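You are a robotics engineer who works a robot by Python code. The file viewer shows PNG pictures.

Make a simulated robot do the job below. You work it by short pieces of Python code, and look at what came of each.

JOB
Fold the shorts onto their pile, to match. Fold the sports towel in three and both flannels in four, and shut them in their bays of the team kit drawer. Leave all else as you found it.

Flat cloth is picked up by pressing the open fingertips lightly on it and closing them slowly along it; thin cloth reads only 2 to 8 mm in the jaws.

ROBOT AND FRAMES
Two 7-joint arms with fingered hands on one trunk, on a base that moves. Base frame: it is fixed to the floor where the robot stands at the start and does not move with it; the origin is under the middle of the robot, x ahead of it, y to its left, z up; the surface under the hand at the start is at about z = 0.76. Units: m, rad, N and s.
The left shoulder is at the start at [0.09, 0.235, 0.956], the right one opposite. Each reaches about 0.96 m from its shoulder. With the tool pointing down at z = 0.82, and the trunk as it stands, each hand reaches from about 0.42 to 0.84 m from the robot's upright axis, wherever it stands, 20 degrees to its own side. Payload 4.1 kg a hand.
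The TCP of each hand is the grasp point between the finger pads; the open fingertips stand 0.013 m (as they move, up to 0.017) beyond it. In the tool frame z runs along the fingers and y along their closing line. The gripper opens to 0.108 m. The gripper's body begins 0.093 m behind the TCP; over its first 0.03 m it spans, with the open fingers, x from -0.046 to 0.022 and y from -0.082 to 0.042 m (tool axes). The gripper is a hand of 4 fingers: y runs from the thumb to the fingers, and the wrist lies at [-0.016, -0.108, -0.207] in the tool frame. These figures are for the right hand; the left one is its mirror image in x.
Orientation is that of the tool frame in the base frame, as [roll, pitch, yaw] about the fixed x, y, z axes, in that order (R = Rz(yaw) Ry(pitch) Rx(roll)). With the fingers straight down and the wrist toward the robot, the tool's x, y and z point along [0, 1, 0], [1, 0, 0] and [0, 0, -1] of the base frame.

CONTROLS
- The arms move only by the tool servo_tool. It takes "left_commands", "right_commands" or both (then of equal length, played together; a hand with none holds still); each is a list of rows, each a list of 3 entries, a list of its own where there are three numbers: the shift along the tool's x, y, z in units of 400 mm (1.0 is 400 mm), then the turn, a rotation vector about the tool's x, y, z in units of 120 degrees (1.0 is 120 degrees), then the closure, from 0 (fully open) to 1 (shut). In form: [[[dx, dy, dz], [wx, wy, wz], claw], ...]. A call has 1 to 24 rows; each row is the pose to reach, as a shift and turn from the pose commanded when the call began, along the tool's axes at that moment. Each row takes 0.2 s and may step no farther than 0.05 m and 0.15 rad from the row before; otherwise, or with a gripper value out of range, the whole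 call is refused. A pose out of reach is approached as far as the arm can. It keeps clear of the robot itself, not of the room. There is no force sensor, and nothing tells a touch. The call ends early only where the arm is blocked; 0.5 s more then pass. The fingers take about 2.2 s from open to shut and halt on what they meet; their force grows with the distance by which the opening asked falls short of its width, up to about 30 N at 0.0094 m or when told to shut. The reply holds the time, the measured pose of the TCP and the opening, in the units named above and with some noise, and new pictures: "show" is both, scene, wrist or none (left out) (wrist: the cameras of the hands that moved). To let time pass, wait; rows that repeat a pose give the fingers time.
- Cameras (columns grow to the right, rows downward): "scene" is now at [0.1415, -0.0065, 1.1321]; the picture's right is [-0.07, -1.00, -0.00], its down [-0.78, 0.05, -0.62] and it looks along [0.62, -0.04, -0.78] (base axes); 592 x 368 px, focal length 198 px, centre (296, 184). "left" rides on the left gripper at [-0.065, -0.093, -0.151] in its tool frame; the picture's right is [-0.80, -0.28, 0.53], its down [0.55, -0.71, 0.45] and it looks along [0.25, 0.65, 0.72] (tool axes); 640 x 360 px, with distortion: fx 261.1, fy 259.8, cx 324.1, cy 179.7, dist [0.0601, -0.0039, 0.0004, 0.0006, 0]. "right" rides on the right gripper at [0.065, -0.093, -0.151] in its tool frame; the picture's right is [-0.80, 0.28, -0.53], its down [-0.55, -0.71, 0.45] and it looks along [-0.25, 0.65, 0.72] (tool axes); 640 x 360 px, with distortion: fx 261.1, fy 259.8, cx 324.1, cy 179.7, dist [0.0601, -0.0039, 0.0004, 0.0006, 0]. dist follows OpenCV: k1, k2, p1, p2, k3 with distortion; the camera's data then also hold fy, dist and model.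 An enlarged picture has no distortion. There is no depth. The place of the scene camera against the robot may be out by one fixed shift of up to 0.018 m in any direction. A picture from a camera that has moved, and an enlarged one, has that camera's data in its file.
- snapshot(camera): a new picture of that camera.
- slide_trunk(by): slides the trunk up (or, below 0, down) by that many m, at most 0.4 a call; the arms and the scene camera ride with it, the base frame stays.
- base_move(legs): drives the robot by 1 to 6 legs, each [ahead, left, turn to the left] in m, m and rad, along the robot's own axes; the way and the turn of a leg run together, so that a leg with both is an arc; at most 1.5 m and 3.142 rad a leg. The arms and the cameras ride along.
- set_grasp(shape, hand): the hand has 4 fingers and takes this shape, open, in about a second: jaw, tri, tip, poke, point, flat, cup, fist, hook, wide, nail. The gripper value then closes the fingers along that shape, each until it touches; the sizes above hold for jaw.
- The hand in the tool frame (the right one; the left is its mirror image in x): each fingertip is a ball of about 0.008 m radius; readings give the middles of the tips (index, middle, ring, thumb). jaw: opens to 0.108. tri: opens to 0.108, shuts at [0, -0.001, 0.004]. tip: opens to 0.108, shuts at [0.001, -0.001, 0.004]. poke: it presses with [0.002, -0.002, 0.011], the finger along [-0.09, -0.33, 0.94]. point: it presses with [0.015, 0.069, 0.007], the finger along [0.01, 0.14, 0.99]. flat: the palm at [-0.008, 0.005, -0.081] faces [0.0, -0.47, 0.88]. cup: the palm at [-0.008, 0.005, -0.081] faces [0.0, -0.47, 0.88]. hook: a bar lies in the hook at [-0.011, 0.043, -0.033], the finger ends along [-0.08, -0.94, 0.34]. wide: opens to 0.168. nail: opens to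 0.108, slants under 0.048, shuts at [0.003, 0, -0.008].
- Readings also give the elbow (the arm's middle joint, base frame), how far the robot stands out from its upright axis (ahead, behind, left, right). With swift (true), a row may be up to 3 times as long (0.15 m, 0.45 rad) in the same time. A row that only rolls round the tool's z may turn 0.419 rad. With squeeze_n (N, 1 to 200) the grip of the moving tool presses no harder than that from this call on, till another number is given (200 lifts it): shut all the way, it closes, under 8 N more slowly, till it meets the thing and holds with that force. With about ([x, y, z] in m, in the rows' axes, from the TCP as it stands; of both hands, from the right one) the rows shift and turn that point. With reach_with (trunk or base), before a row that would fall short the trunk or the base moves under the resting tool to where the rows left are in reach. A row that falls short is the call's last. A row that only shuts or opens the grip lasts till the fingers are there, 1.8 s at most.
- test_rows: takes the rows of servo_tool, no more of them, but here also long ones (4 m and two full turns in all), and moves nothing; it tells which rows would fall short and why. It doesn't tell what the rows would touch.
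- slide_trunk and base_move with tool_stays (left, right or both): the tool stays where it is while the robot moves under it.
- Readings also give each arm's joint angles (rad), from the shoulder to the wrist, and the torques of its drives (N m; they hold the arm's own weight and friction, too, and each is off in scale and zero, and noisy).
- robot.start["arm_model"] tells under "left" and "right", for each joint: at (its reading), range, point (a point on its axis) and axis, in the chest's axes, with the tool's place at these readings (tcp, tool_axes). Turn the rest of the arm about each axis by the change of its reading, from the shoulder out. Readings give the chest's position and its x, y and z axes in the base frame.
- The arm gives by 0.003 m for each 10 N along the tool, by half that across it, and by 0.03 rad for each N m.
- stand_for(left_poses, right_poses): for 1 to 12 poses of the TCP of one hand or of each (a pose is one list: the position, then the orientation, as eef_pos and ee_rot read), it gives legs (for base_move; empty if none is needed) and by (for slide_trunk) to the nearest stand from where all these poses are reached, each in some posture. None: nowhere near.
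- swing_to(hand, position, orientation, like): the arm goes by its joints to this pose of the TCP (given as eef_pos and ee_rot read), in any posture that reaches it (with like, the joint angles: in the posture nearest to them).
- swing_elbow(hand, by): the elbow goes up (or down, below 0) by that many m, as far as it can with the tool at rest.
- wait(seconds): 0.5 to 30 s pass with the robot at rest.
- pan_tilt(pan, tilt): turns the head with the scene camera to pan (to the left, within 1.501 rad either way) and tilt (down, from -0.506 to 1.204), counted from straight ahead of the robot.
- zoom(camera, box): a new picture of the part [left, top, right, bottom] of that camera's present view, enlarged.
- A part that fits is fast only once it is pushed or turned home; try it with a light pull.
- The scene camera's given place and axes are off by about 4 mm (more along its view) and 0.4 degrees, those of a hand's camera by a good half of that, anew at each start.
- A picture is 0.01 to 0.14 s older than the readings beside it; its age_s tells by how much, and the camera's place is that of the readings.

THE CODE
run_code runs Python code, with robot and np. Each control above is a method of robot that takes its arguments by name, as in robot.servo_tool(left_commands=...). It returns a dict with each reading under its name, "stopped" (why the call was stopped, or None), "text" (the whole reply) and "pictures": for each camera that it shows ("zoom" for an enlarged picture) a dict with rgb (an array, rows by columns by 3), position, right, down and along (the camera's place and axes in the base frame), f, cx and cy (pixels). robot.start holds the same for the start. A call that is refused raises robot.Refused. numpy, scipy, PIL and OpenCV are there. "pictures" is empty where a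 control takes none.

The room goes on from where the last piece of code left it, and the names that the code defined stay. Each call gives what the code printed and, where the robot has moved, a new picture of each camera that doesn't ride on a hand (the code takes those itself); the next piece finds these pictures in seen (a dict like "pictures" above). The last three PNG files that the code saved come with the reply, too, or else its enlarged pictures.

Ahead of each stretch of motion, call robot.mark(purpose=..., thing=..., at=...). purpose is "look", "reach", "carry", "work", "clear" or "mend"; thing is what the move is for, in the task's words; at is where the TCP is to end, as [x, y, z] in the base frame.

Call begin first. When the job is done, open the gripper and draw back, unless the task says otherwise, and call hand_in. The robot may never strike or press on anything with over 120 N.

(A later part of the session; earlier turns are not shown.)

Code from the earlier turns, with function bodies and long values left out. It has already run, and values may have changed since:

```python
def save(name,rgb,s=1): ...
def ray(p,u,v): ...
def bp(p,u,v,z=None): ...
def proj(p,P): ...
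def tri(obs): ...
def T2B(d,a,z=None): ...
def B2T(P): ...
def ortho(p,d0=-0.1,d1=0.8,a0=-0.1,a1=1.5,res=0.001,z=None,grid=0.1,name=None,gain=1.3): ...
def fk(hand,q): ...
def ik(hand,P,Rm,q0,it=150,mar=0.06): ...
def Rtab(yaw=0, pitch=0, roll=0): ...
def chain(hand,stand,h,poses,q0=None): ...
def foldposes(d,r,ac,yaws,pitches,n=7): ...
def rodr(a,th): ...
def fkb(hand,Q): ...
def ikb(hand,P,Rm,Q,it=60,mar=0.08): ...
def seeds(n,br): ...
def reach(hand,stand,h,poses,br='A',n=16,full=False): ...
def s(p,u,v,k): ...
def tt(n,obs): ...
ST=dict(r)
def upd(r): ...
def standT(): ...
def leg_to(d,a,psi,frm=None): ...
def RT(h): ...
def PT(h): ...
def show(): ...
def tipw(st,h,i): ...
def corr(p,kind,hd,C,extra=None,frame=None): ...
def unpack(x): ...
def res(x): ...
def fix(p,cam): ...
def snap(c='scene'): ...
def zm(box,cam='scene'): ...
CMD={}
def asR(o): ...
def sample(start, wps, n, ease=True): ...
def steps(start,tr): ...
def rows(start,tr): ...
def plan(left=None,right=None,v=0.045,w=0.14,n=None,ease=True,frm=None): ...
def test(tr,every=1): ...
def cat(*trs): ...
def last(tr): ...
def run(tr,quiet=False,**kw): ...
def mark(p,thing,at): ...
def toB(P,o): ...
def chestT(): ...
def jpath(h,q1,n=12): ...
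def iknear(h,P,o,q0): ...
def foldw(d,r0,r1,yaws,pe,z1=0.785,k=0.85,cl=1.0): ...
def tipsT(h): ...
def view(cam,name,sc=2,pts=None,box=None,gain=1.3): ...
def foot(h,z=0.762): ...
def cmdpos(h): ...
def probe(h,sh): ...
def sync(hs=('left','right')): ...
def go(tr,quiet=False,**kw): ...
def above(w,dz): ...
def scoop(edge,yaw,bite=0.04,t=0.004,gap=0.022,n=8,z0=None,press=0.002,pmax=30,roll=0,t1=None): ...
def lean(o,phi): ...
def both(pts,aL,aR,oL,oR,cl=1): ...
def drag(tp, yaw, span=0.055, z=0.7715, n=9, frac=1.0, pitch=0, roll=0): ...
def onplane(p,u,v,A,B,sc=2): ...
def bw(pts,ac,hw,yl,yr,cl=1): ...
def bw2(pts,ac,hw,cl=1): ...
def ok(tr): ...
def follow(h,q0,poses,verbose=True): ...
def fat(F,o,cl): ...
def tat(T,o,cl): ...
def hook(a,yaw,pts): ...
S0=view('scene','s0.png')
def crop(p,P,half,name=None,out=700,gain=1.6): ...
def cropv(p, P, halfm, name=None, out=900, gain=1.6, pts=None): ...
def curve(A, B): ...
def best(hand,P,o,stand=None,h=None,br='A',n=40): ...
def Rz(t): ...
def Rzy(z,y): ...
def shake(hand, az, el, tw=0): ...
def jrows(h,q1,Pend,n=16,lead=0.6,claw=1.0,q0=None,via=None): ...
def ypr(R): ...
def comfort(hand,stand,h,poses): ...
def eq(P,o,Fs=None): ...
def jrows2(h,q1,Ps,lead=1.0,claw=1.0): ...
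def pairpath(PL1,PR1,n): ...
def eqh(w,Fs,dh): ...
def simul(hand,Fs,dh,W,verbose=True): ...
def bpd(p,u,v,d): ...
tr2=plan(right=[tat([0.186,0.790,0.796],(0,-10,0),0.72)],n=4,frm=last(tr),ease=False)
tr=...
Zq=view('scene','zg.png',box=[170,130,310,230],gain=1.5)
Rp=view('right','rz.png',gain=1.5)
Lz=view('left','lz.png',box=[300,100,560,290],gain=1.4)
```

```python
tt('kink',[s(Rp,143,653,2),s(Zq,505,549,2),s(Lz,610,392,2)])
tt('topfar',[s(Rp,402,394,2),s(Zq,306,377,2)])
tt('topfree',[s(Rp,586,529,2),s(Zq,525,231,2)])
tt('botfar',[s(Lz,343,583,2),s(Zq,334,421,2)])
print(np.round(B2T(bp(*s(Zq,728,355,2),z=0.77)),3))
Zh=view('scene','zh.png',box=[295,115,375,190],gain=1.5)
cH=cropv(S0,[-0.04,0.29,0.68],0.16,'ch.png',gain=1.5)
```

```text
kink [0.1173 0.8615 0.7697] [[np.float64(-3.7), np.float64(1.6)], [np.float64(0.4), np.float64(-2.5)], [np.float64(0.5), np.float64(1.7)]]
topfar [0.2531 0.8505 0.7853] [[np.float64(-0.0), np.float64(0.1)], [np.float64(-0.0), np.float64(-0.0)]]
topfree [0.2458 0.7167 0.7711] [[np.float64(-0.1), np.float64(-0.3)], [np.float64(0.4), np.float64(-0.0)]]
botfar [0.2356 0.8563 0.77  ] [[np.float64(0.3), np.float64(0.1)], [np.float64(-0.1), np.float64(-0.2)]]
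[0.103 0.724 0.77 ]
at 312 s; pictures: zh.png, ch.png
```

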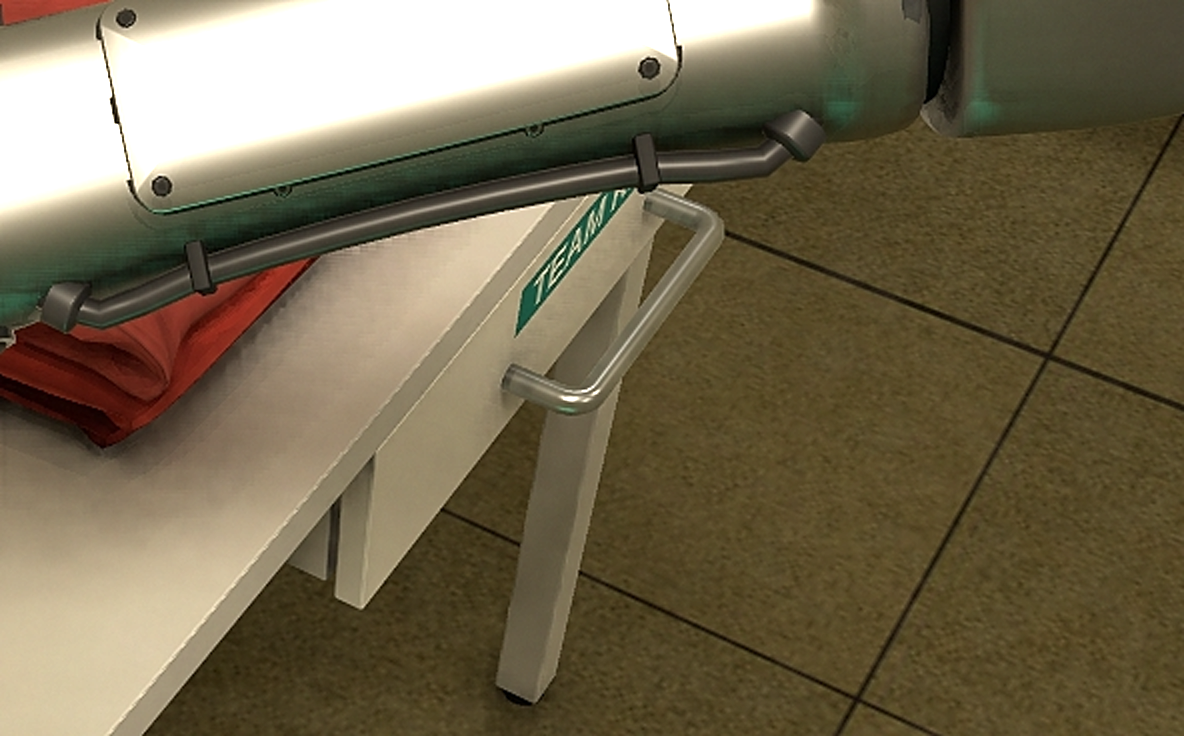

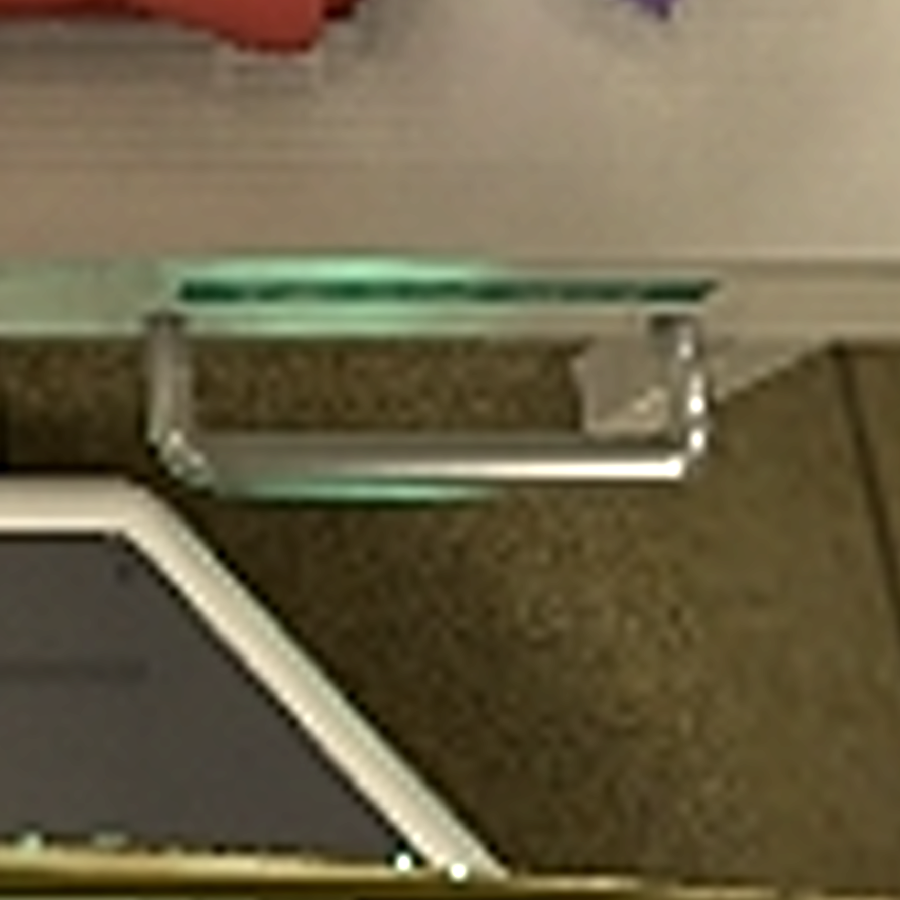

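```python
tt('left foot',[s(Zh,510,379,2),cH(166,322)])
tt('right foot',[s(Zh,652,201,2),cH(668,322)])
tt('left bend',[s(Zh,578,401,2),cH(183,452)])
tt('right bend',[s(Zh,712,228,2),cH(690,455)])
for x in [(375,455),(361,609)]: print('front corner',np.round(bpd(*s(Zh,*x,2),-0.006),3))
for x in [(335,598),(327,580)]: print('behind',np.round(bpd(*s(Zh,*x,2),0.012),3))
HB=[([-0.048,0.30,0.70],Rtab(0,25,0),0.7),([-0.048,0.30,0.665],Rtab(0,25,0),0.7),([-0.25,0.30,0.665],Rtab(0,25,0),1.0),([-0.46,0.30,0.665],Rtab(0,25,0),1.0)]
for st in [(-0.36,0.85,-55),(-0.42,0.82,-55),(-0.45,0.80,-45),(-0.40,0.85,-70)]:
    for h in (0.2,):
        Q,c,pts=comfort('right',st,h,[(w[0],w[1]) for w in HB])
        print(st,h)
        for k in range(4): print('   ',np.round(Q[k],2),round(c[k],2),np.round(pts[k,3],2))
```

```text
left foot [-0.0029  0.3702  0.6597] [[np.float64(-0.4), np.float64(-0.1)], [np.float64(0.0), np.float64(0.1)]]
right foot [-0.0033  0.2112  0.6599] [[np.float64(-0.9), np.float64(-0.2)], [np.float64(0.1), np.float64(0.3)]]
left bend [-0.0386  0.3679  0.6618] [[np.float64(-0.1), np.float64(0.0)], [np.float64(-0.0), np.float64(0.0)]]
right bend [-0.039   0.2119  0.658 ] [[np.float64(-0.3), np.float64(-0.0)], [np.float64(0.0), np.float64(0.1)]]
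front corner [-0.006  0.515  0.735]
front corner [-0.006  0.516  0.634]
behind [0.012 0.508 0.622]
behind [0.012 0.517 0.644]
(-0.36, 0.85, -55) 0.2
    [ 0.51  0.66 -0.91  1.74  0.83 -0.44 -0.03] 0.05 [-0.56  0.38  0.88]
    [ 0.52  0.65 -0.99  1.65  0.83 -0.34 -0.04] 0.05 [-0.55  0.38  0.88]
    [ 0.36  1.13 -1.14  1.93  0.85 -0.    0.  ] 0.13 [-0.72  0.37  0.98]
    [-0.36  0.73  0.19  1.9   1.75 -1.07 -1.23] 0.46 [-0.78  0.59  0.87]
(-0.42, 0.82, -55) 0.2
    [ 0.58  0.54 -0.99  1.65  0.65 -0.44  0.14] 0.05 [-0.57  0.35  0.87]
    [ 0.57  0.51 -1.02  1.56  0.66 -0.36  0.11] 0.06 [-0.56  0.36  0.87]
    [ 0.35  0.98 -1.13  1.88  0.35 -0.09  0.44] 0.1 [-0.74  0.35  0.93]
    [-0.35  0.75  0.01  2.03  1.62 -0.89 -1.09] 0.44 [-0.84  0.56  0.87]
(-0.45, 0.8, -45) 0.2
    [ 0.48  0.65 -0.95  1.72  0.37 -0.42  0.44] 0.05 [-0.57  0.31  0.87]
    [ 0.45  0.61 -0.97  1.63  0.36 -0.35  0.41] 0.04 [-0.57  0.32  0.86]
    [ 0.13  1.02 -0.94  1.82 -0.47 -0.02  1.22] 0.1 [-0.75  0.32  0.93]
    [-0.52  1.16 -0.21  2.11  2.03 -0.31 -1.3 ] 0.73 [-0.89  0.42  1.  ]
(-0.4, 0.85, -70) 0.2
    [ 0.81  0.33 -1.12  1.41  1.07 -0.41 -0.23] 0.13 [-0.55  0.4   0.9 ]
    [ 0.78  0.28 -1.1   1.32  1.17 -0.4  -0.39] 0.15 [-0.54  0.42  0.89]
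    [ 0.45  0.65 -0.86  1.76  1.32 -0.55 -0.63] 0.1 [-0.72  0.46  0.87]
    [ 0.08  0.83 -0.36  1.84  1.72 -0.88 -1.12] 0.26 [-0.84  0.56  0.88]
at 312 s; pictures: none, as the robot has not moved
```

```python
def HBW(yaw,p,roll=0): return [([0.05,0.45,0.92],Rtab(0,30,0),0.6),([-0.10,0.31,0.80],Rtab(yaw,p-8,roll),0.6),([-0.045,0.30,0.66],Rtab(yaw,p,roll),0.6),([-0.25,0.30,0.66],Rtab(yaw,p,roll),1.0),([-0.45,0.30,0.66],Rtab(yaw,p,roll),1.0)]
for Fs,dh in [((-0.38,0.85,-57),0),((-0.45,0.83,-57),0),((-0.45,0.83,-70),0),((-0.50,0.80,-45),0),((-0.45,0.83,-57),-0.08)]:
    simul('right',Fs,dh,HBW(0,62))
    Q,c,pts=comfort('right',Fs,0.2+dh,[(w[0],w[1]) for w in HBW(0,62)[2:]])
    for k in range(3): print('   ',np.round(Q[k],2),round(c[k],2),np.round(pts[k,3],2))
```

```text
(-0.38, 0.85, -57) 0 n 27 worst 0.000 q5 [ 0.5  0.1 -0.1 -0.1 -0.1  0.   0.   0.   0.1] q6 [-0.7 -0.6 -0.2  0.2  0.6  0.8  0.8  1.   1.1] q7 [1.1 1.1 1.  0.8 0.6 0.5 0.5 0.5 0.5] | every row is in reach
    [ 0.46  0.4  -1.03  1.04  0.28  0.75  0.37] 100.09 [-0.53  0.44  0.83]
    [ 0.27  0.83 -1.14  1.38  0.46  0.91  0.25] 100.09 [-0.7   0.43  0.88]
    [-0.13  0.82 -0.16  1.27  2.78 -1.28 -2.1 ] 1.36 [-0.78  0.53  0.88]
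(-0.45, 0.83, -57) 0 n 27 worst 0.000 q5 [ 0.5  0.1 -0.1 -0.2 -0.1  0.  -0.  -0.   0. ] q6 [-0.7 -0.7 -0.3  0.2  0.5  0.8  0.8  0.9  1. ] q7 [1.1 1.1 1.  0.8 0.6 0.5 0.5 0.5 0.5] | every row is in reach
    [ 0.54  0.26 -1.08  0.9   0.36  0.73  0.31] 100.15 [-0.54  0.43  0.83]
    [ 0.18  0.59 -0.85  1.29  0.05  0.79  0.48] 100.06 [-0.72  0.46  0.82]
    [ 0.    0.93 -0.92  1.37  0.23  1.09  0.39] 100.14 [-0.85  0.47  0.9 ]
(-0.45, 0.83, -70) 0 n 33 worst 0.000 q5 [0.6 0.4 0.2 0.1 0.1 0.1 0.9 0.7 0.5 0.4 0.3] q6 [-0.7 -0.6 -0.5 -0.2  0.2  0.6  1.   0.9  0.8  0.9  1. ] q7 [1.  1.  0.9 0.8 0.7 0.5 0.4 0.2 0.2 0.3 0.4] | every row is in reach
    [ 0.67 -0.19  0.05  0.57  1.86 -1.04 -2.1 ] 1.14 [-0.47  0.49  0.86]
    [ 0.36  0.38 -0.92  1.06 -0.16  0.87  0.65] 100.11 [-0.7   0.5   0.81]
    [ 0.19  0.71 -0.88  1.19 -0.09  1.11  0.65] 100.13 [-0.83  0.52  0.85]
(-0.5, 0.8, -45) 0 n 28 worst 0.000 q5 [ 0.6  0.1 -0.1 -0.4 -0.4 -0.2 -0.2 -0.2 -0.1 -0.1] q6 [-0.8 -0.8 -0.5 -0.   0.4  0.7  0.7  0.7  0.9  1. ] q7 [1.1 1.2 1.1 1.  0.8 0.5 0.5 0.5 0.5 0.5] | every row is in reach
    [ 0.46  0.42 -1.06  1.17  0.72  0.61 -0.03] 100.08 [-0.56  0.36  0.83]
    [ 0.08  0.73 -0.9   1.54  0.49  0.68  0.08] 100.06 [-0.75  0.38  0.84]
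    [-0.24  0.96 -0.8   1.56  0.37  1.01  0.18] 100.17 [-0.88  0.41  0.91]
(-0.45, 0.83, -57) -0.08 n 27 worst 0.000 q5 [ 0.6  0.3  0.1 -0.1 -0.1 -0.  -0.  -0.   0. ] q6 [-0.8 -0.7 -0.5 -0.   0.3  0.5  0.5  0.7  0.8] q7 [1.1 1.1 1.  0.9 0.7 0.6 0.6 0.6 0.6] | every row is in reach
    [ 0.55  0.42 -1.06  1.31  0.53  0.46  0.18] 100.07 [-0.58  0.39  0.77]
    [ 0.15  0.69 -0.79  1.58  0.04  0.6   0.56] 100.04 [-0.76  0.45  0.76]
    [ 0.01  1.15 -0.96  1.7   0.42  0.96  0.29] 100.12 [-0.89  0.44  0.88]
at 312 s; pictures: scene
```

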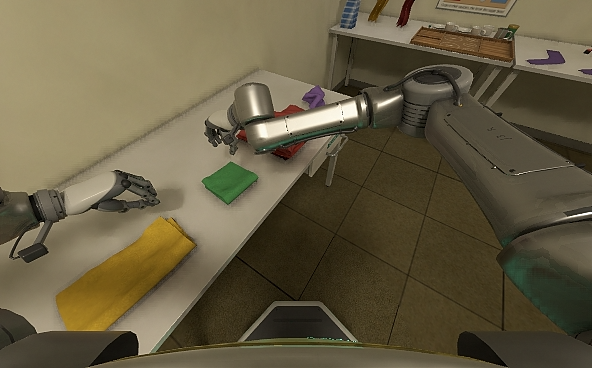

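```python
PK=[([-0.30,0.35,0.85],Rtab(0,35,0),0.5),([0.05,0.78,0.88],Rtab(0,20,0),0.5),([0.13,0.79,0.785],Rtab(0,20,0),1.0),([0.05,0.75,0.95],Rtab(0,20,0),1.0),([-0.15,0.18,0.88],Rtab(0,15,0),1.0),([-0.33,0.18,0.68],Rtab(0,25,0),1.0)]
for Fs,dh in [((-0.58,0.82,-20),0),((-0.55,0.82,-30),0),((-0.55,0.78,-30),-0.05),((-0.52,0.80,-38),0)]:
    simul('right',Fs,dh,HBW(0,62))
    simul('right',Fs,dh,HBW(0,62)+PK)
```

```text
(-0.58, 0.82, -20) 0 n 35 worst 0.000 q5 [ 0.7  0.5  0.4  0.2 -0.  -0.4 -0.5 -0.4 -0.3 -0.3 -0.2 -0.2] q6 [-0.7 -0.8 -0.8 -0.8 -0.7 -0.3  0.2  0.6  0.7  0.7  0.8  1. ] q7 [1.  1.  1.  1.1 1.2 1.2 1.  0.6 0.6 0.6 0.6 0.6] | every row is in reach
(-0.58, 0.82, -20) 0 n 98 worst 0.000 q5 [ 0.7  0.5  0.4  0.2  0.  -0.3 -0.5 -0.4 -0.3 -0.3 -0.2 -0.2 -0.2 -0.3
 -0.3 -0.3 -0.6 -0.3 -0.1 -0.   0.1  0.   0.   0.1  0.2  0.2  0.3  0.5
  0.7  0.9  0.9  0.6  0.5] q6 [-0.7 -0.8 -0.8 -0.8 -0.8 -0.4  0.1  0.5  0.7  0.7  0.8  1.   1.   0.5
 -0.1 -0.5 -0.9 -1.3 -1.4 -1.5 -1.4 -1.1 -1.2 -1.5 -1.6 -1.5 -1.3 -1.
 -0.7 -0.4 -0.2 -0.1  0.1] q7 [1.  1.  1.  1.1 1.2 1.2 1.  0.7 0.6 0.6 0.6 0.6 0.6 0.8 1.1 1.2 1.7 1.8
 1.5 1.4 1.3 1.3 1.3 1.2 1.2 1.2 1.1 1.  0.8 0.6 0.6 0.7 0.5] | every row is in reach
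(-0.55, 0.82, -30) 0 n 32 worst 0.000 q5 [ 0.6  0.4  0.2 -0.  -0.3 -0.4 -0.3 -0.2 -0.2 -0.2 -0.1] q6 [-0.8 -0.8 -0.8 -0.7 -0.2  0.2  0.6  0.7  0.7  0.8  1. ] q7 [1.  1.1 1.1 1.1 1.1 0.9 0.6 0.5 0.6 0.5 0.5] | every row is in reach
(-0.55, 0.82, -30) 0 n 97 worst 0.000 q5 [ 0.6  0.5  0.3  0.  -0.3 -0.4 -0.3 -0.2 -0.2 -0.2 -0.1 -0.1 -0.1 -0.2
 -0.2 -0.2 -0.2 -0.2 -0.1 -0.1 -0.  -0.   0.1  0.2  0.2  0.3  0.4  0.6
  0.8  1.   1.   0.8  0.7] q6 [-0.8 -0.8 -0.8 -0.7 -0.3  0.1  0.5  0.7  0.7  0.8  0.9  1.   0.6  0.
 -0.4 -0.7 -1.1 -1.4 -1.5 -1.4 -1.2 -1.1 -1.3 -1.5 -1.5 -1.4 -1.1 -0.9
 -0.6 -0.5 -0.3 -0.1  0.1] q7 [1.  1.1 1.1 1.1 1.1 1.  0.7 0.5 0.5 0.5 0.5 0.5 0.6 0.9 1.1 1.1 1.2 1.1
 1.1 1.1 1.2 1.2 1.2 1.2 1.2 1.1 1.  0.8 0.6 0.4 0.4 0.4 0.3] | every row is in reach
(-0.55, 0.78, -30) -0.05 n 31 worst 0.000 q5 [ 0.7  0.5  0.2 -0.1 -0.5 -0.6 -0.5 -0.4 -0.4 -0.3 -0.2] q6 [-0.8 -0.9 -1.  -0.7 -0.3  0.2  0.5  0.5  0.6  0.8  0.9] q7 [1.1 1.1 1.2 1.2 1.2 1.  0.7 0.7 0.7 0.7 0.6] | every row is in reach
(-0.55, 0.78, -30) -0.05 n 96 worst 0.130 q5 [ 0.7  0.5  0.2 -0.  -0.4 -0.6 -0.5 -0.4 -0.4 -0.3 -0.2 -0.3 -0.4 -0.6
 -1.  -0.7 -0.2  0.1  0.2  0.3  0.2  0.2  0.3  0.4  0.4  0.4  0.5  0.7
  0.8  0.9  0.7  0.4] q6 [-0.8 -0.9 -1.  -0.8 -0.4  0.1  0.5  0.5  0.6  0.7  0.9  0.8  0.3 -0.3
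 -1.  -1.2 -1.4 -1.5 -1.5 -1.4 -1.2 -1.2 -1.5 -1.5 -1.5 -1.4 -1.1 -0.8
 -0.6 -0.5 -0.2 -0.1] q7 [1.1 1.1 1.2 1.2 1.2 1.1 0.7 0.7 0.7 0.7 0.6 0.7 0.9 1.4 2.4 2.4 2.6 2.1
 1.8 1.6 1.6 1.5 1.4 1.5 1.4 1.3 1.2 1.  0.8 0.6 0.7 0.8] | every row is in reach
(-0.52, 0.8, -38) 0 n 29 worst 0.000 q5 [ 0.6  0.2 -0.1 -0.4 -0.5 -0.3 -0.3 -0.2 -0.2 -0.1] q6 [-0.8 -0.8 -0.7 -0.2  0.2  0.6  0.7  0.7  0.8  1. ] q7 [1.1 1.1 1.2 1.1 0.9 0.6 0.5 0.6 0.5 0.5] | every row is in reach
(-0.52, 0.8, -38) 0 n 94 worst 0.000 q5 [ 0.6  0.3 -0.  -0.3 -0.5 -0.4 -0.3 -0.2 -0.2 -0.1 -0.1 -0.1 -0.2 -0.2
 -0.3 -0.3 -0.2 -0.2 -0.1 -0.  -0.   0.1  0.2  0.2  0.3  0.4  0.6  0.8
  1.   0.9  0.8  0.7] q6 [-0.8 -0.8 -0.7 -0.3  0.1  0.5  0.7  0.7  0.8  0.9  1.   0.5 -0.1 -0.4
 -0.8 -1.2 -1.4 -1.5 -1.4 -1.2 -1.  -1.3 -1.5 -1.5 -1.4 -1.1 -0.9 -0.6
 -0.5 -0.3 -0.1  0.1] q7 [1.1 1.1 1.1 1.1 1.  0.6 0.5 0.5 0.5 0.5 0.5 0.6 0.9 1.  1.2 1.2 1.1 1.1
 1.1 1.2 1.3 1.2 1.2 1.3 1.2 1.  0.9 0.6 0.5 0.4 0.4 0.3] | every row is in reach
at 312 s; pictures: scene
```

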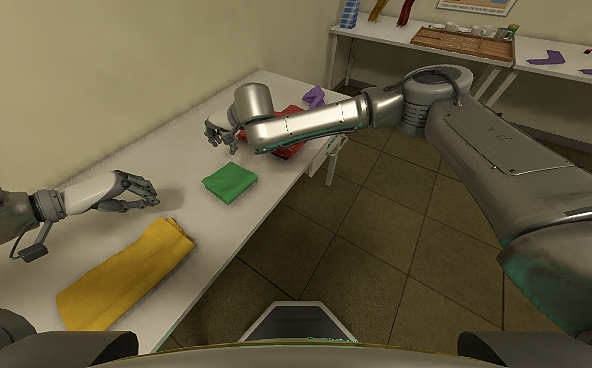

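```python
mark('reach','team kit drawer handle',[-0.04,0.29,0.66])
G=(-0.53,0.80,-35)
r=robot.base_move(legs=[leg_to(*G)]);upd(r);print(r['stopped']);sync();show()
tr=plan(right=[([-0.02,0.48,0.90],(0,28,0),0.55),([-0.095,0.31,0.77],(0,52,0),0.45),([-0.10,0.295,0.715],(0,62,0),0.45)],left=[([0.13,0.80,0.95],(-65,5,0),0.7)])
print(len(tr['right']));Q,w=follow('left',ST['left_joint angles'],tr['left']);print(np.round(Q[-1],2),w)
go(tr)
print(B2T(np.array(ST['right_elbow'])),B2T(np.array(ST['left_elbow'])))
Rp=view('right','rz.png',gain=1.5)
Zh=view('scene','zh.png',box=[310,130,470,250],gain=1.5)
```

```text
None
t 315.1 stand [ -0.532   0.801 -35.501] chest z 1.151
left [0.0196 0.8667 0.9007] [-78.  25.  -0.] w 0.0 q [ 1.83  2.11 -2.32  2.34  2.83 -0.21 -1.49] tq [ 4.9 -3.1  8.   0.7  0.3  0.1  0. ]
right [0.0902 0.636  0.9112] [22. 12. -0.] w 0.0433 q [ 1.46  0.38 -1.51  1.72  0.71 -0.73  1.04] tq [26.   5.2 10.4  1.8 -1.2  0.4  0.2]
14
[-0.62  2.49  0.18  2.16  2.4   0.04 -0.3 ] 0.0002105669223448215
14 rows; err mm {'left': ([-0.9, -2.2, 0.4], 0.4), 'right': ([0.2, -1.9, 1.1], 0.4)}
t 320.7 stand [ -0.532   0.801 -35.501] chest z 1.1498
left [0.1291 0.7978 0.9504] [-65.   5.  -0.] w 0.0316 q [-0.6   2.51  0.09  2.2   2.09  0.12  0.  ] tq [12.5  7.8  4.4 -4.  -0.3  1.1 -0.1]
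right [-0.0998  0.2931  0.7161] [ 0. 62. -0.] w 0.0578 q [ 0.08  0.18 -0.15  1.28 -0.73  0.64  0.9 ] tq [13.5  3.1  3.  10.3  0.1  0.6  0.2]
[-0.59695837  0.47589376  0.7752    ] [-0.08277172  1.06623545  1.408     ]
at 321 s; pictures: scene, rz.png, zh.png
```

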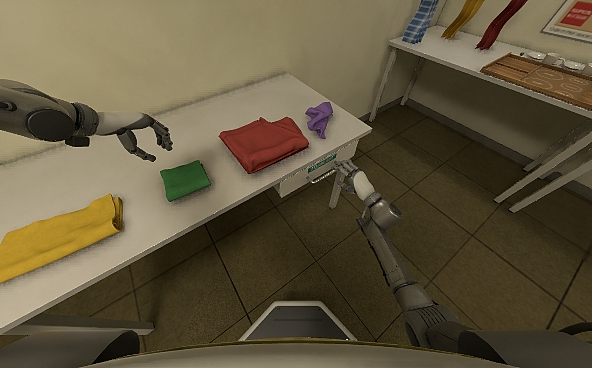

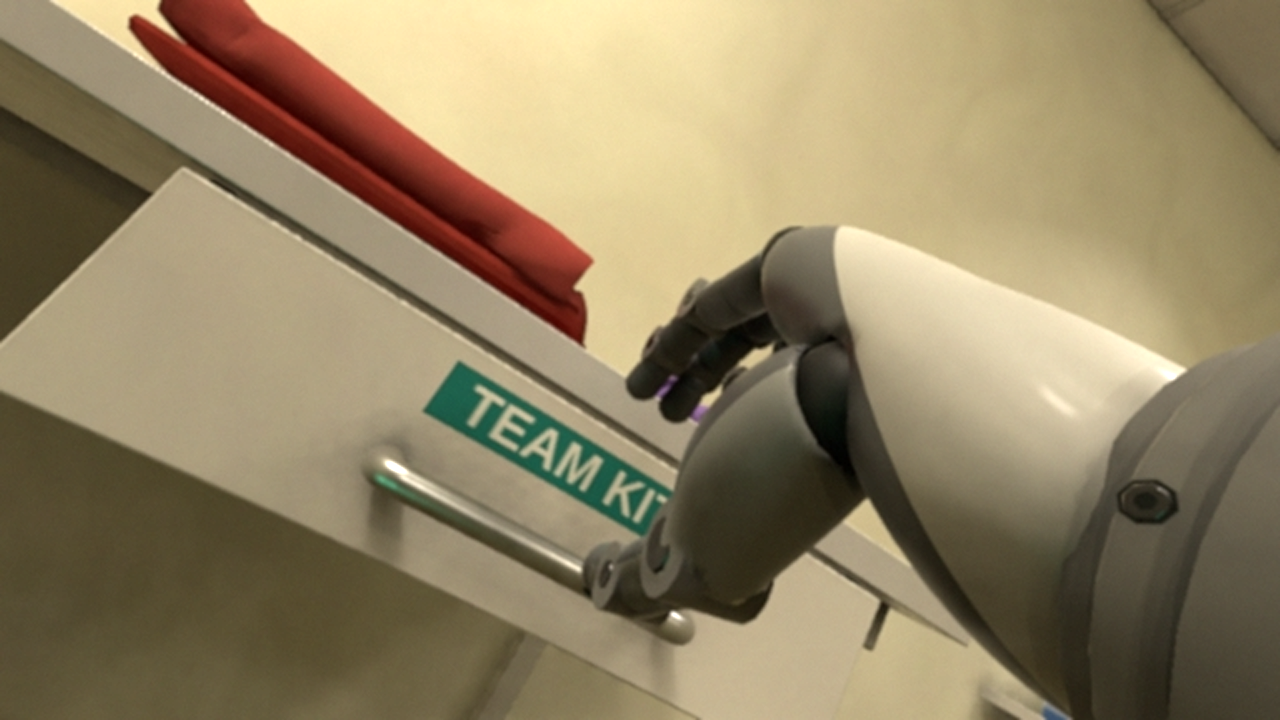

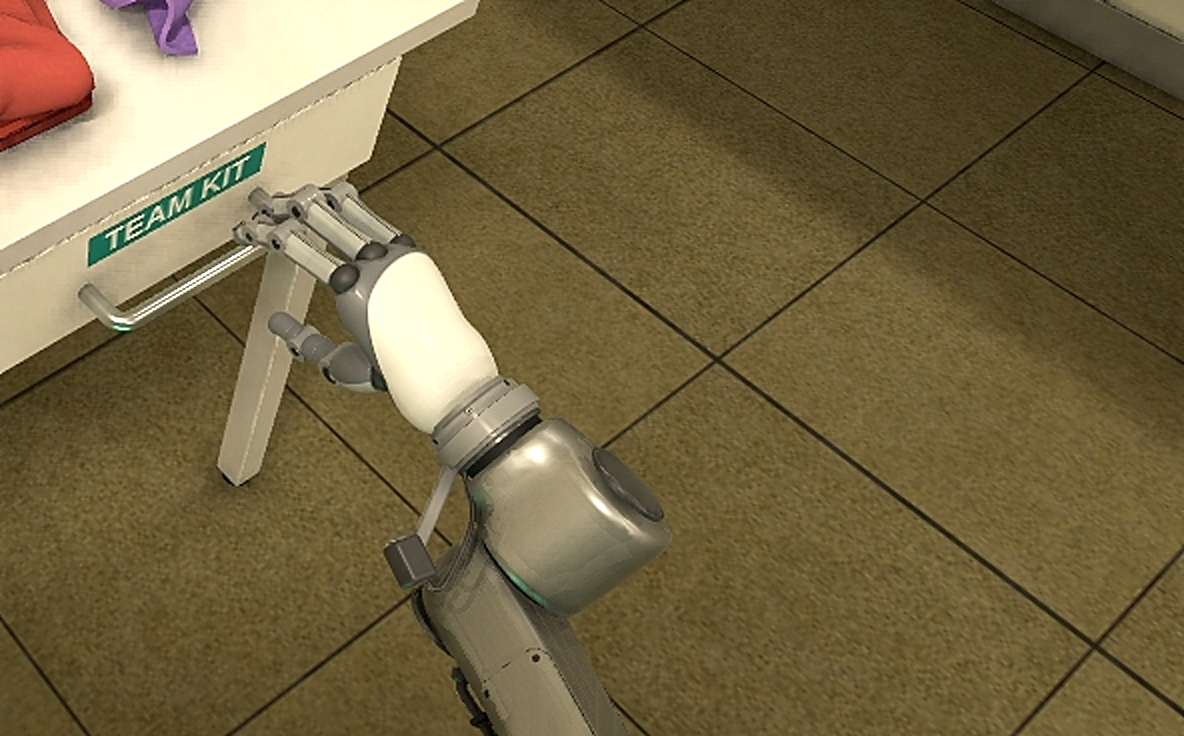

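```python
tt('label TL',[s(Rp,459,362,2),s(Zh,90,240,2)])
tt('label BL',[s(Rp,424,411,2),s(Zh,87,266,2)])
tt('left bend',[s(Rp,383,472,2),s(Zh,122,320,2)])
tt('front TR',[s(Rp,879,599,2),s(Zh,401,55,2)])
tt('thumb',[s(Rp,606,568,2),s(Zh,283,325,2)]);tt('index',[s(Rp,643,383,2),s(Zh,249,238,2)])
E=curve([s(Zh,*x,2) for x in [(160,304),(200,279),(245,252)]],[s(Rp,*x,2) for x in [(400,481),(500,532),(585,576),(670,623)]])
print(tipsT('right'))
```

```text
label TL [-0.005   0.3695  0.719 ] [[np.float64(-1.7), np.float64(-0.1)], [np.float64(0.8), np.float64(-0.8)]]
label BL [-0.0034  0.3695  0.6908] [[np.float64(-1.9), np.float64(-0.0)], [np.float64(0.7), np.float64(-0.9)]]
left bend [-0.0396  0.3664  0.6649] [[np.float64(-1.1), np.float64(0.1)], [np.float64(0.3), np.float64(-0.4)]]
front TR [-0.0054  0.0806  0.7324] [[np.float64(-0.9), np.float64(-0.3)], [np.float64(0.7), np.float64(-0.0)]]
thumb [-0.1168  0.2929  0.6838] [[np.float64(-0.3), np.float64(-0.0)], [np.float64(0.1), np.float64(-0.1)]]
index [-0.082   0.3038  0.7464] [[np.float64(-0.4), np.float64(-0.0)], [np.float64(0.2), np.float64(-0.1)]]
[-0.0454  0.3385  0.6666] 0.7 9
[-0.0445  0.3008  0.6668] 0.3 26
[-0.0446  0.2588  0.6674] 0.1 45
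[[-0.07851585  0.30103803  0.74701888]
 [-0.07908749  0.28443956  0.74676631]
 [-0.08215542  0.26526107  0.7495274 ]
 [-0.11288793  0.28959464  0.68217184]]
at 321 s; pictures: none, as the robot has not moved
```

```python
aH=0.303
W=[fat([-0.035,aH,0.700],(0,64,0),0.45)+(0.45,),fat([-0.0235,aH,0.678],(0,64,0),0.55)+(0.7,),fat([-0.0235,aH,0.659],(0,64,0),0.75)+(1.0,)]
tr=plan(right=W,n=7)
tr2=plan(right=[fat([-0.0245,aH,0.658],(0,64,0),1.0)],n=3,frm=last(tr),ease=False)
go(cat(tr,tr2),squeeze_n=200)
print(tipsT('right'))
Rp=view('right','rz.png',gain=1.5)
Zh=view('scene','zh.png',box=[290,145,380,210],gain=1.5)
```

```text
10 rows; err mm {'right': ([-0.1, -0.2, -0.1], 0.2)}
t 323.2 stand [ -0.532   0.801 -35.501] chest z 1.1503
left [0.1295 0.7984 0.9502] [-65.   5.  -0.] w 0.0322 q [-0.6   2.51  0.09  2.2   2.09  0.12  0.  ] tq [12.2  7.4  5.4 -4.2 -0.3  1.  -0. ]
right [-0.0319  0.3028  0.6526] [-0. 64.  0.] w 0.0087 q [ 0.29  0.05 -0.1   0.81 -0.6   0.83  0.61] tq [16.8 -0.3  1.1  8.9  0.   1.   0.2]
[[-0.02081707  0.31130066  0.66411492]
 [-0.02457412  0.2941014   0.65881584]
 [-0.02691372  0.27449051  0.66117149]
 [-0.03476503  0.3025133   0.63965011]]
at 323 s; pictures: scene, rz.png, zh.png
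```

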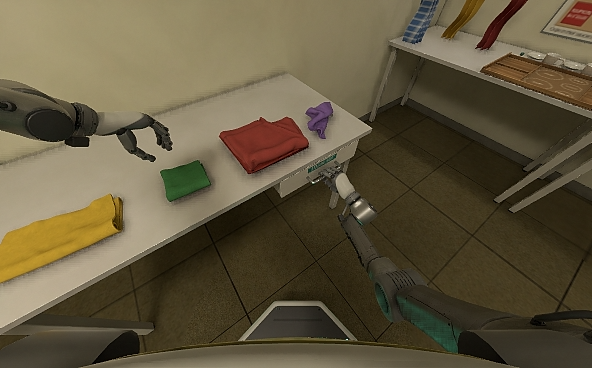

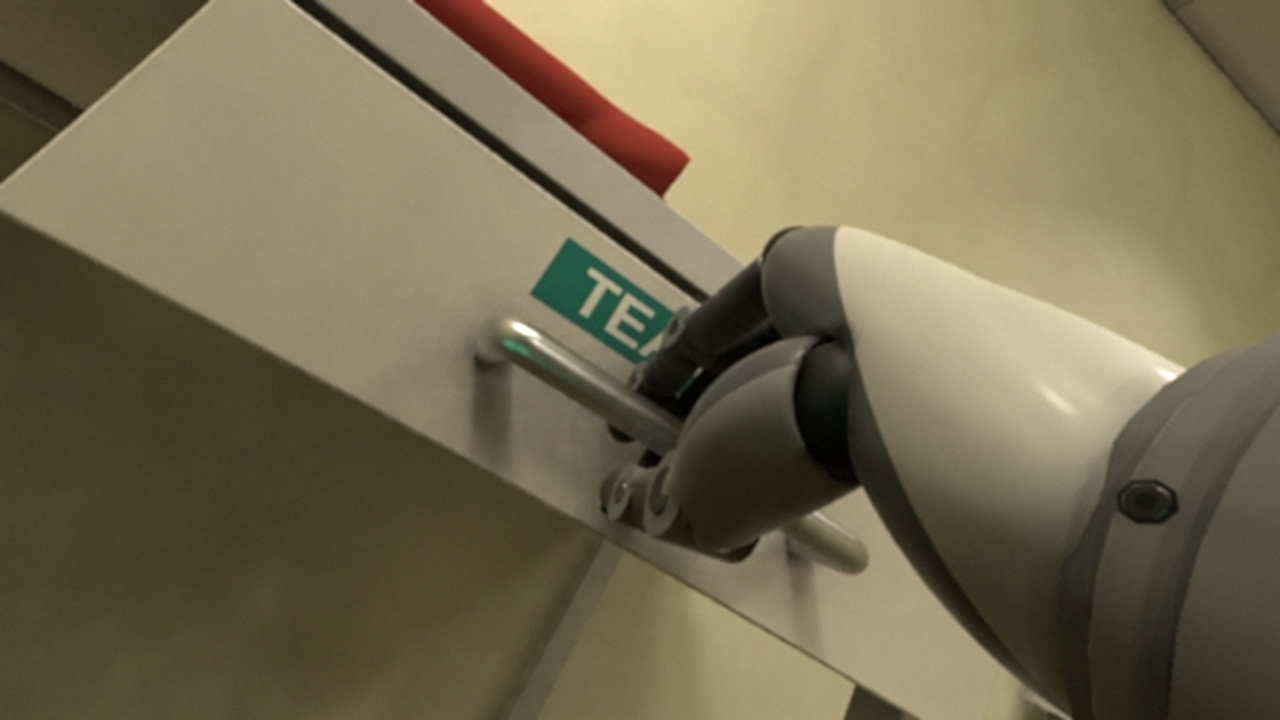

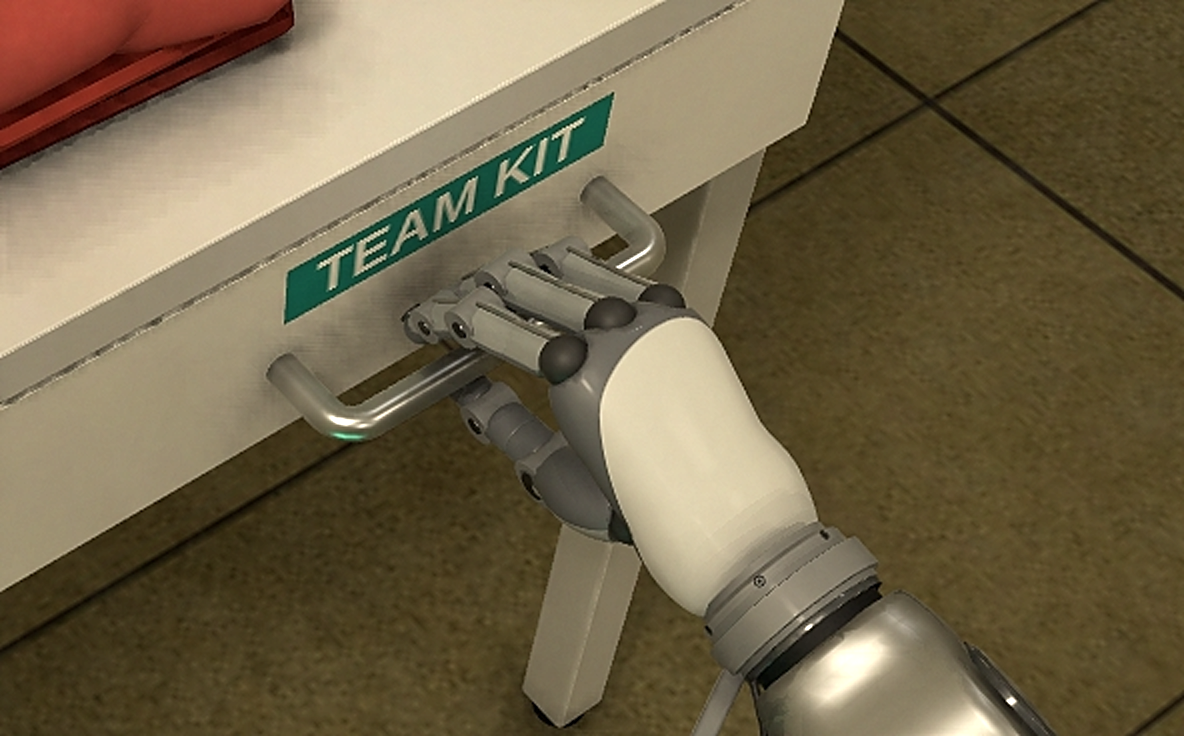

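```python
mark('work','team kit drawer, pull open',[-0.35,0.303,0.653])
P0=CMD['right'][0].copy();R0_=CMD['right'][1].copy()
tr=plan(right=[(P0+[-0.20,0,0],R0_,1.0)],n=12)
go(tr)
print(tipsT('right'))
Zh=view('scene','zh.png',box=[260,130,440,260],gain=1.5)
```

```text
12 rows; err mm {'right': ([1.4, 0.1, -1.2], 0.3)}
t 326.3 stand [ -0.532   0.801 -35.501] chest z 1.1506
left [0.1298 0.7985 0.9483] [-65.   5.  -0.] w 0.0322 q [-0.6   2.51  0.09  2.2   2.08  0.12  0.  ] tq [11.2  7.5  4.5 -3.9 -0.3  1.1  0. ]
right [-0.2304  0.3031  0.6515] [ 1. 64. -0.] w 0.0 q [-0.13  0.21 -0.06  1.24 -0.65  0.92  0.78] tq [ 9.7  5.   4.6 11.2  1.8  1.4  0.3]
[[-0.22335925  0.30766592  0.65929459]
 [-0.22879924  0.29151305  0.64822791]
 [-0.22927019  0.27622388  0.65509591]
 [-0.22908873  0.30621761  0.65119301]]
at 326 s; pictures: scene, zh.png
```

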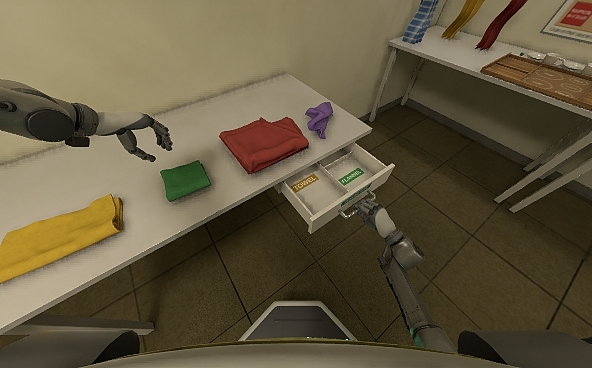

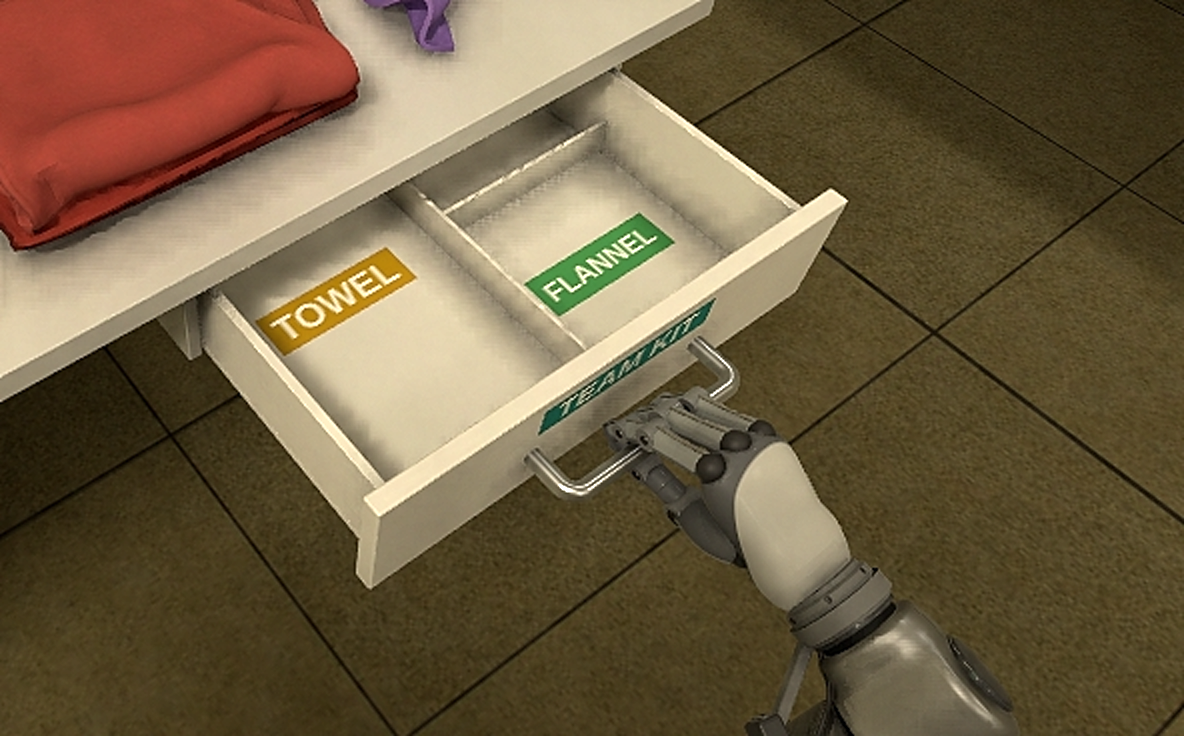

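```python
tr=plan(right=[(P0+[-0.29,0,0],R0_,1.0)],n=8)
go(tr)
print(tipsT('right'))
Zh=view('scene','zh.png',box=[260,135,440,275],gain=1.5)
ortho(Zh,-0.36,0.10,0.02,0.56,0.0006,z=0.632,grid=0.05,name='o.png',gain=1.4);
```

```text
8 rows; err mm {'right': ([-1.4, 1.3, -0.3], 0.7)}
t 328.4 stand [ -0.532   0.801 -35.501] chest z 1.1506
left [0.1296 0.7985 0.9484] [-65.   5.  -0.] w 0.0322 q [-0.6   2.51  0.09  2.2   2.08  0.12  0.  ] tq [12.4  7.7  5.2 -3.9 -0.3  1.1 -0.1]
right [-0.3232  0.3043  0.6524] [ 1. 64. -0.] w 0.0 q [-0.28  0.28 -0.03  1.32 -0.6   1.02  0.78] tq [4.2 8.  5.3 9.5 1.6 1.  0.3]
[[-0.31622798  0.30891752  0.6601991 ]
 [-0.32157108  0.29274337  0.64911631]
 [-0.32195021  0.27744479  0.65596902]
 [-0.32204516  0.30764235  0.65258698]]
at 328 s; pictures: scene, zh.png, o.png
```

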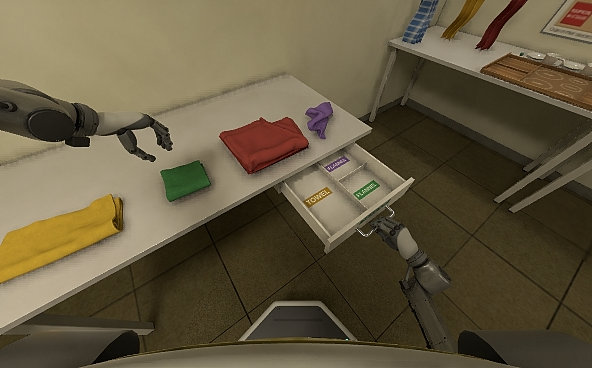

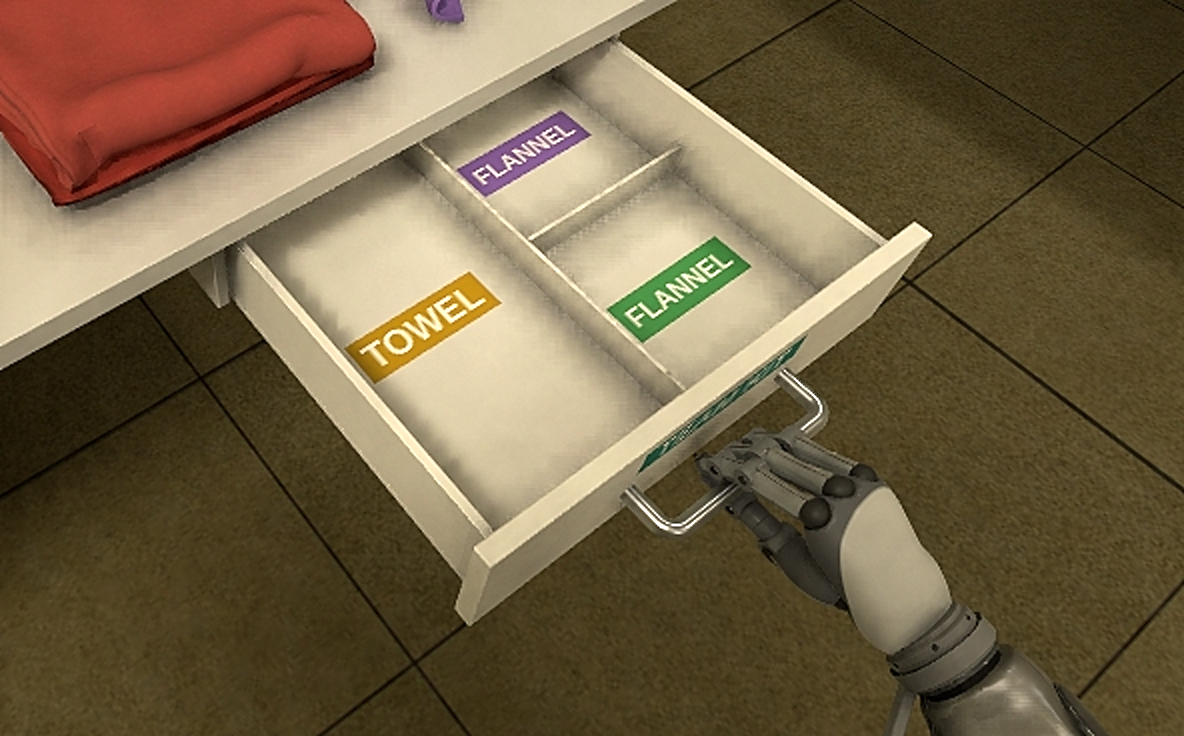

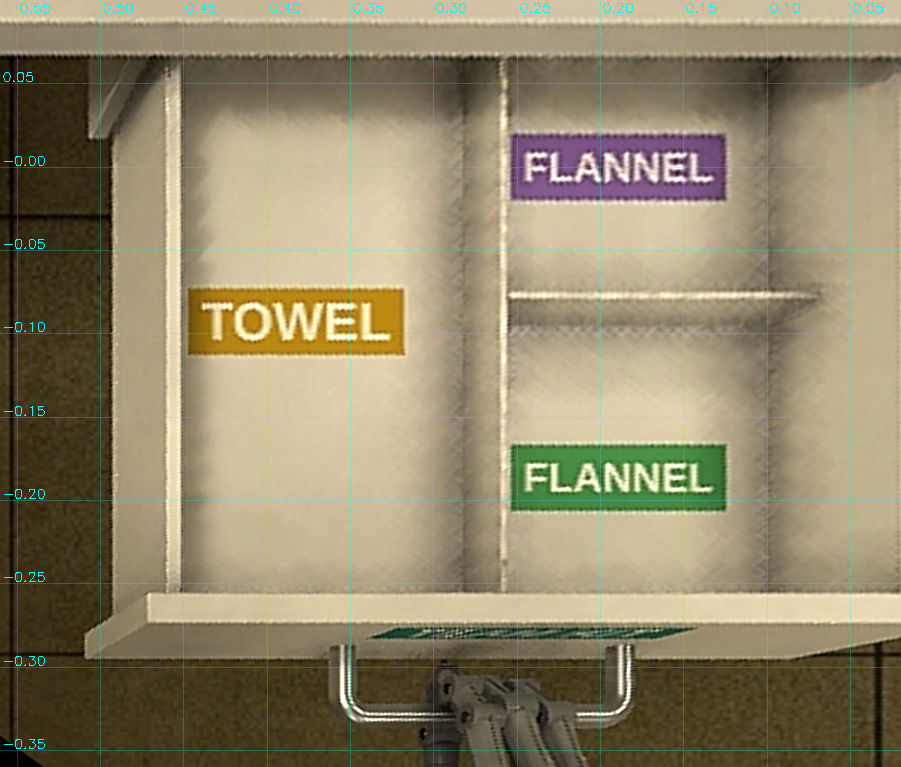

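```python
for x in (0.325,0.345,0.365,0.385):
    tr=plan(right=[(P0+[-x,0,0],R0_,1.0)],n=3 if x==0.325 else 2,ease=False)
    go(tr,quiet=True)
    lag=PT('right')[0]-(P0[0]-x);tq=np.round(ST['right_joint torques'],1)
    print(x,'lag mm',round(lag*1000,1),tq,np.round(tipsT('right')[:3,0]-PT('right')[0],4),ST['stopped'])
    if lag>0.0035 or ST['stopped'] or (tipsT('right')[:3,0]-PT('right')[0]).mean()>0.008: break
Zh=view('scene','zh.png',box=[260,140,440,290],gain=1.5)
ortho(Zh,-0.45,0.10,0.02,0.56,0.0007,z=0.632,grid=0.05,name='o.png',gain=1.4);
```

```text
0.325 lag mm -0.1 [4.3 7.9 5.7 9.8 2.2 1.2 0.3] [0.007  0.0016 0.0005] None
0.345 lag mm 0.1 [ 3.1  8.6  5.9 10.1  2.   1.4  0.3] [0.007  0.001  0.0005] None
0.365 lag mm 2.1 [1.6 9.3 5.4 9.2 1.6 1.1 0.4] [0.007  0.001  0.0004] None
0.385 lag mm 1.1 [1.2 9.5 6.4 9.4 2.3 1.1 0.3] [0.007  0.001  0.0005] None
at 332 s; pictures: scene, zh.png, o.png
```

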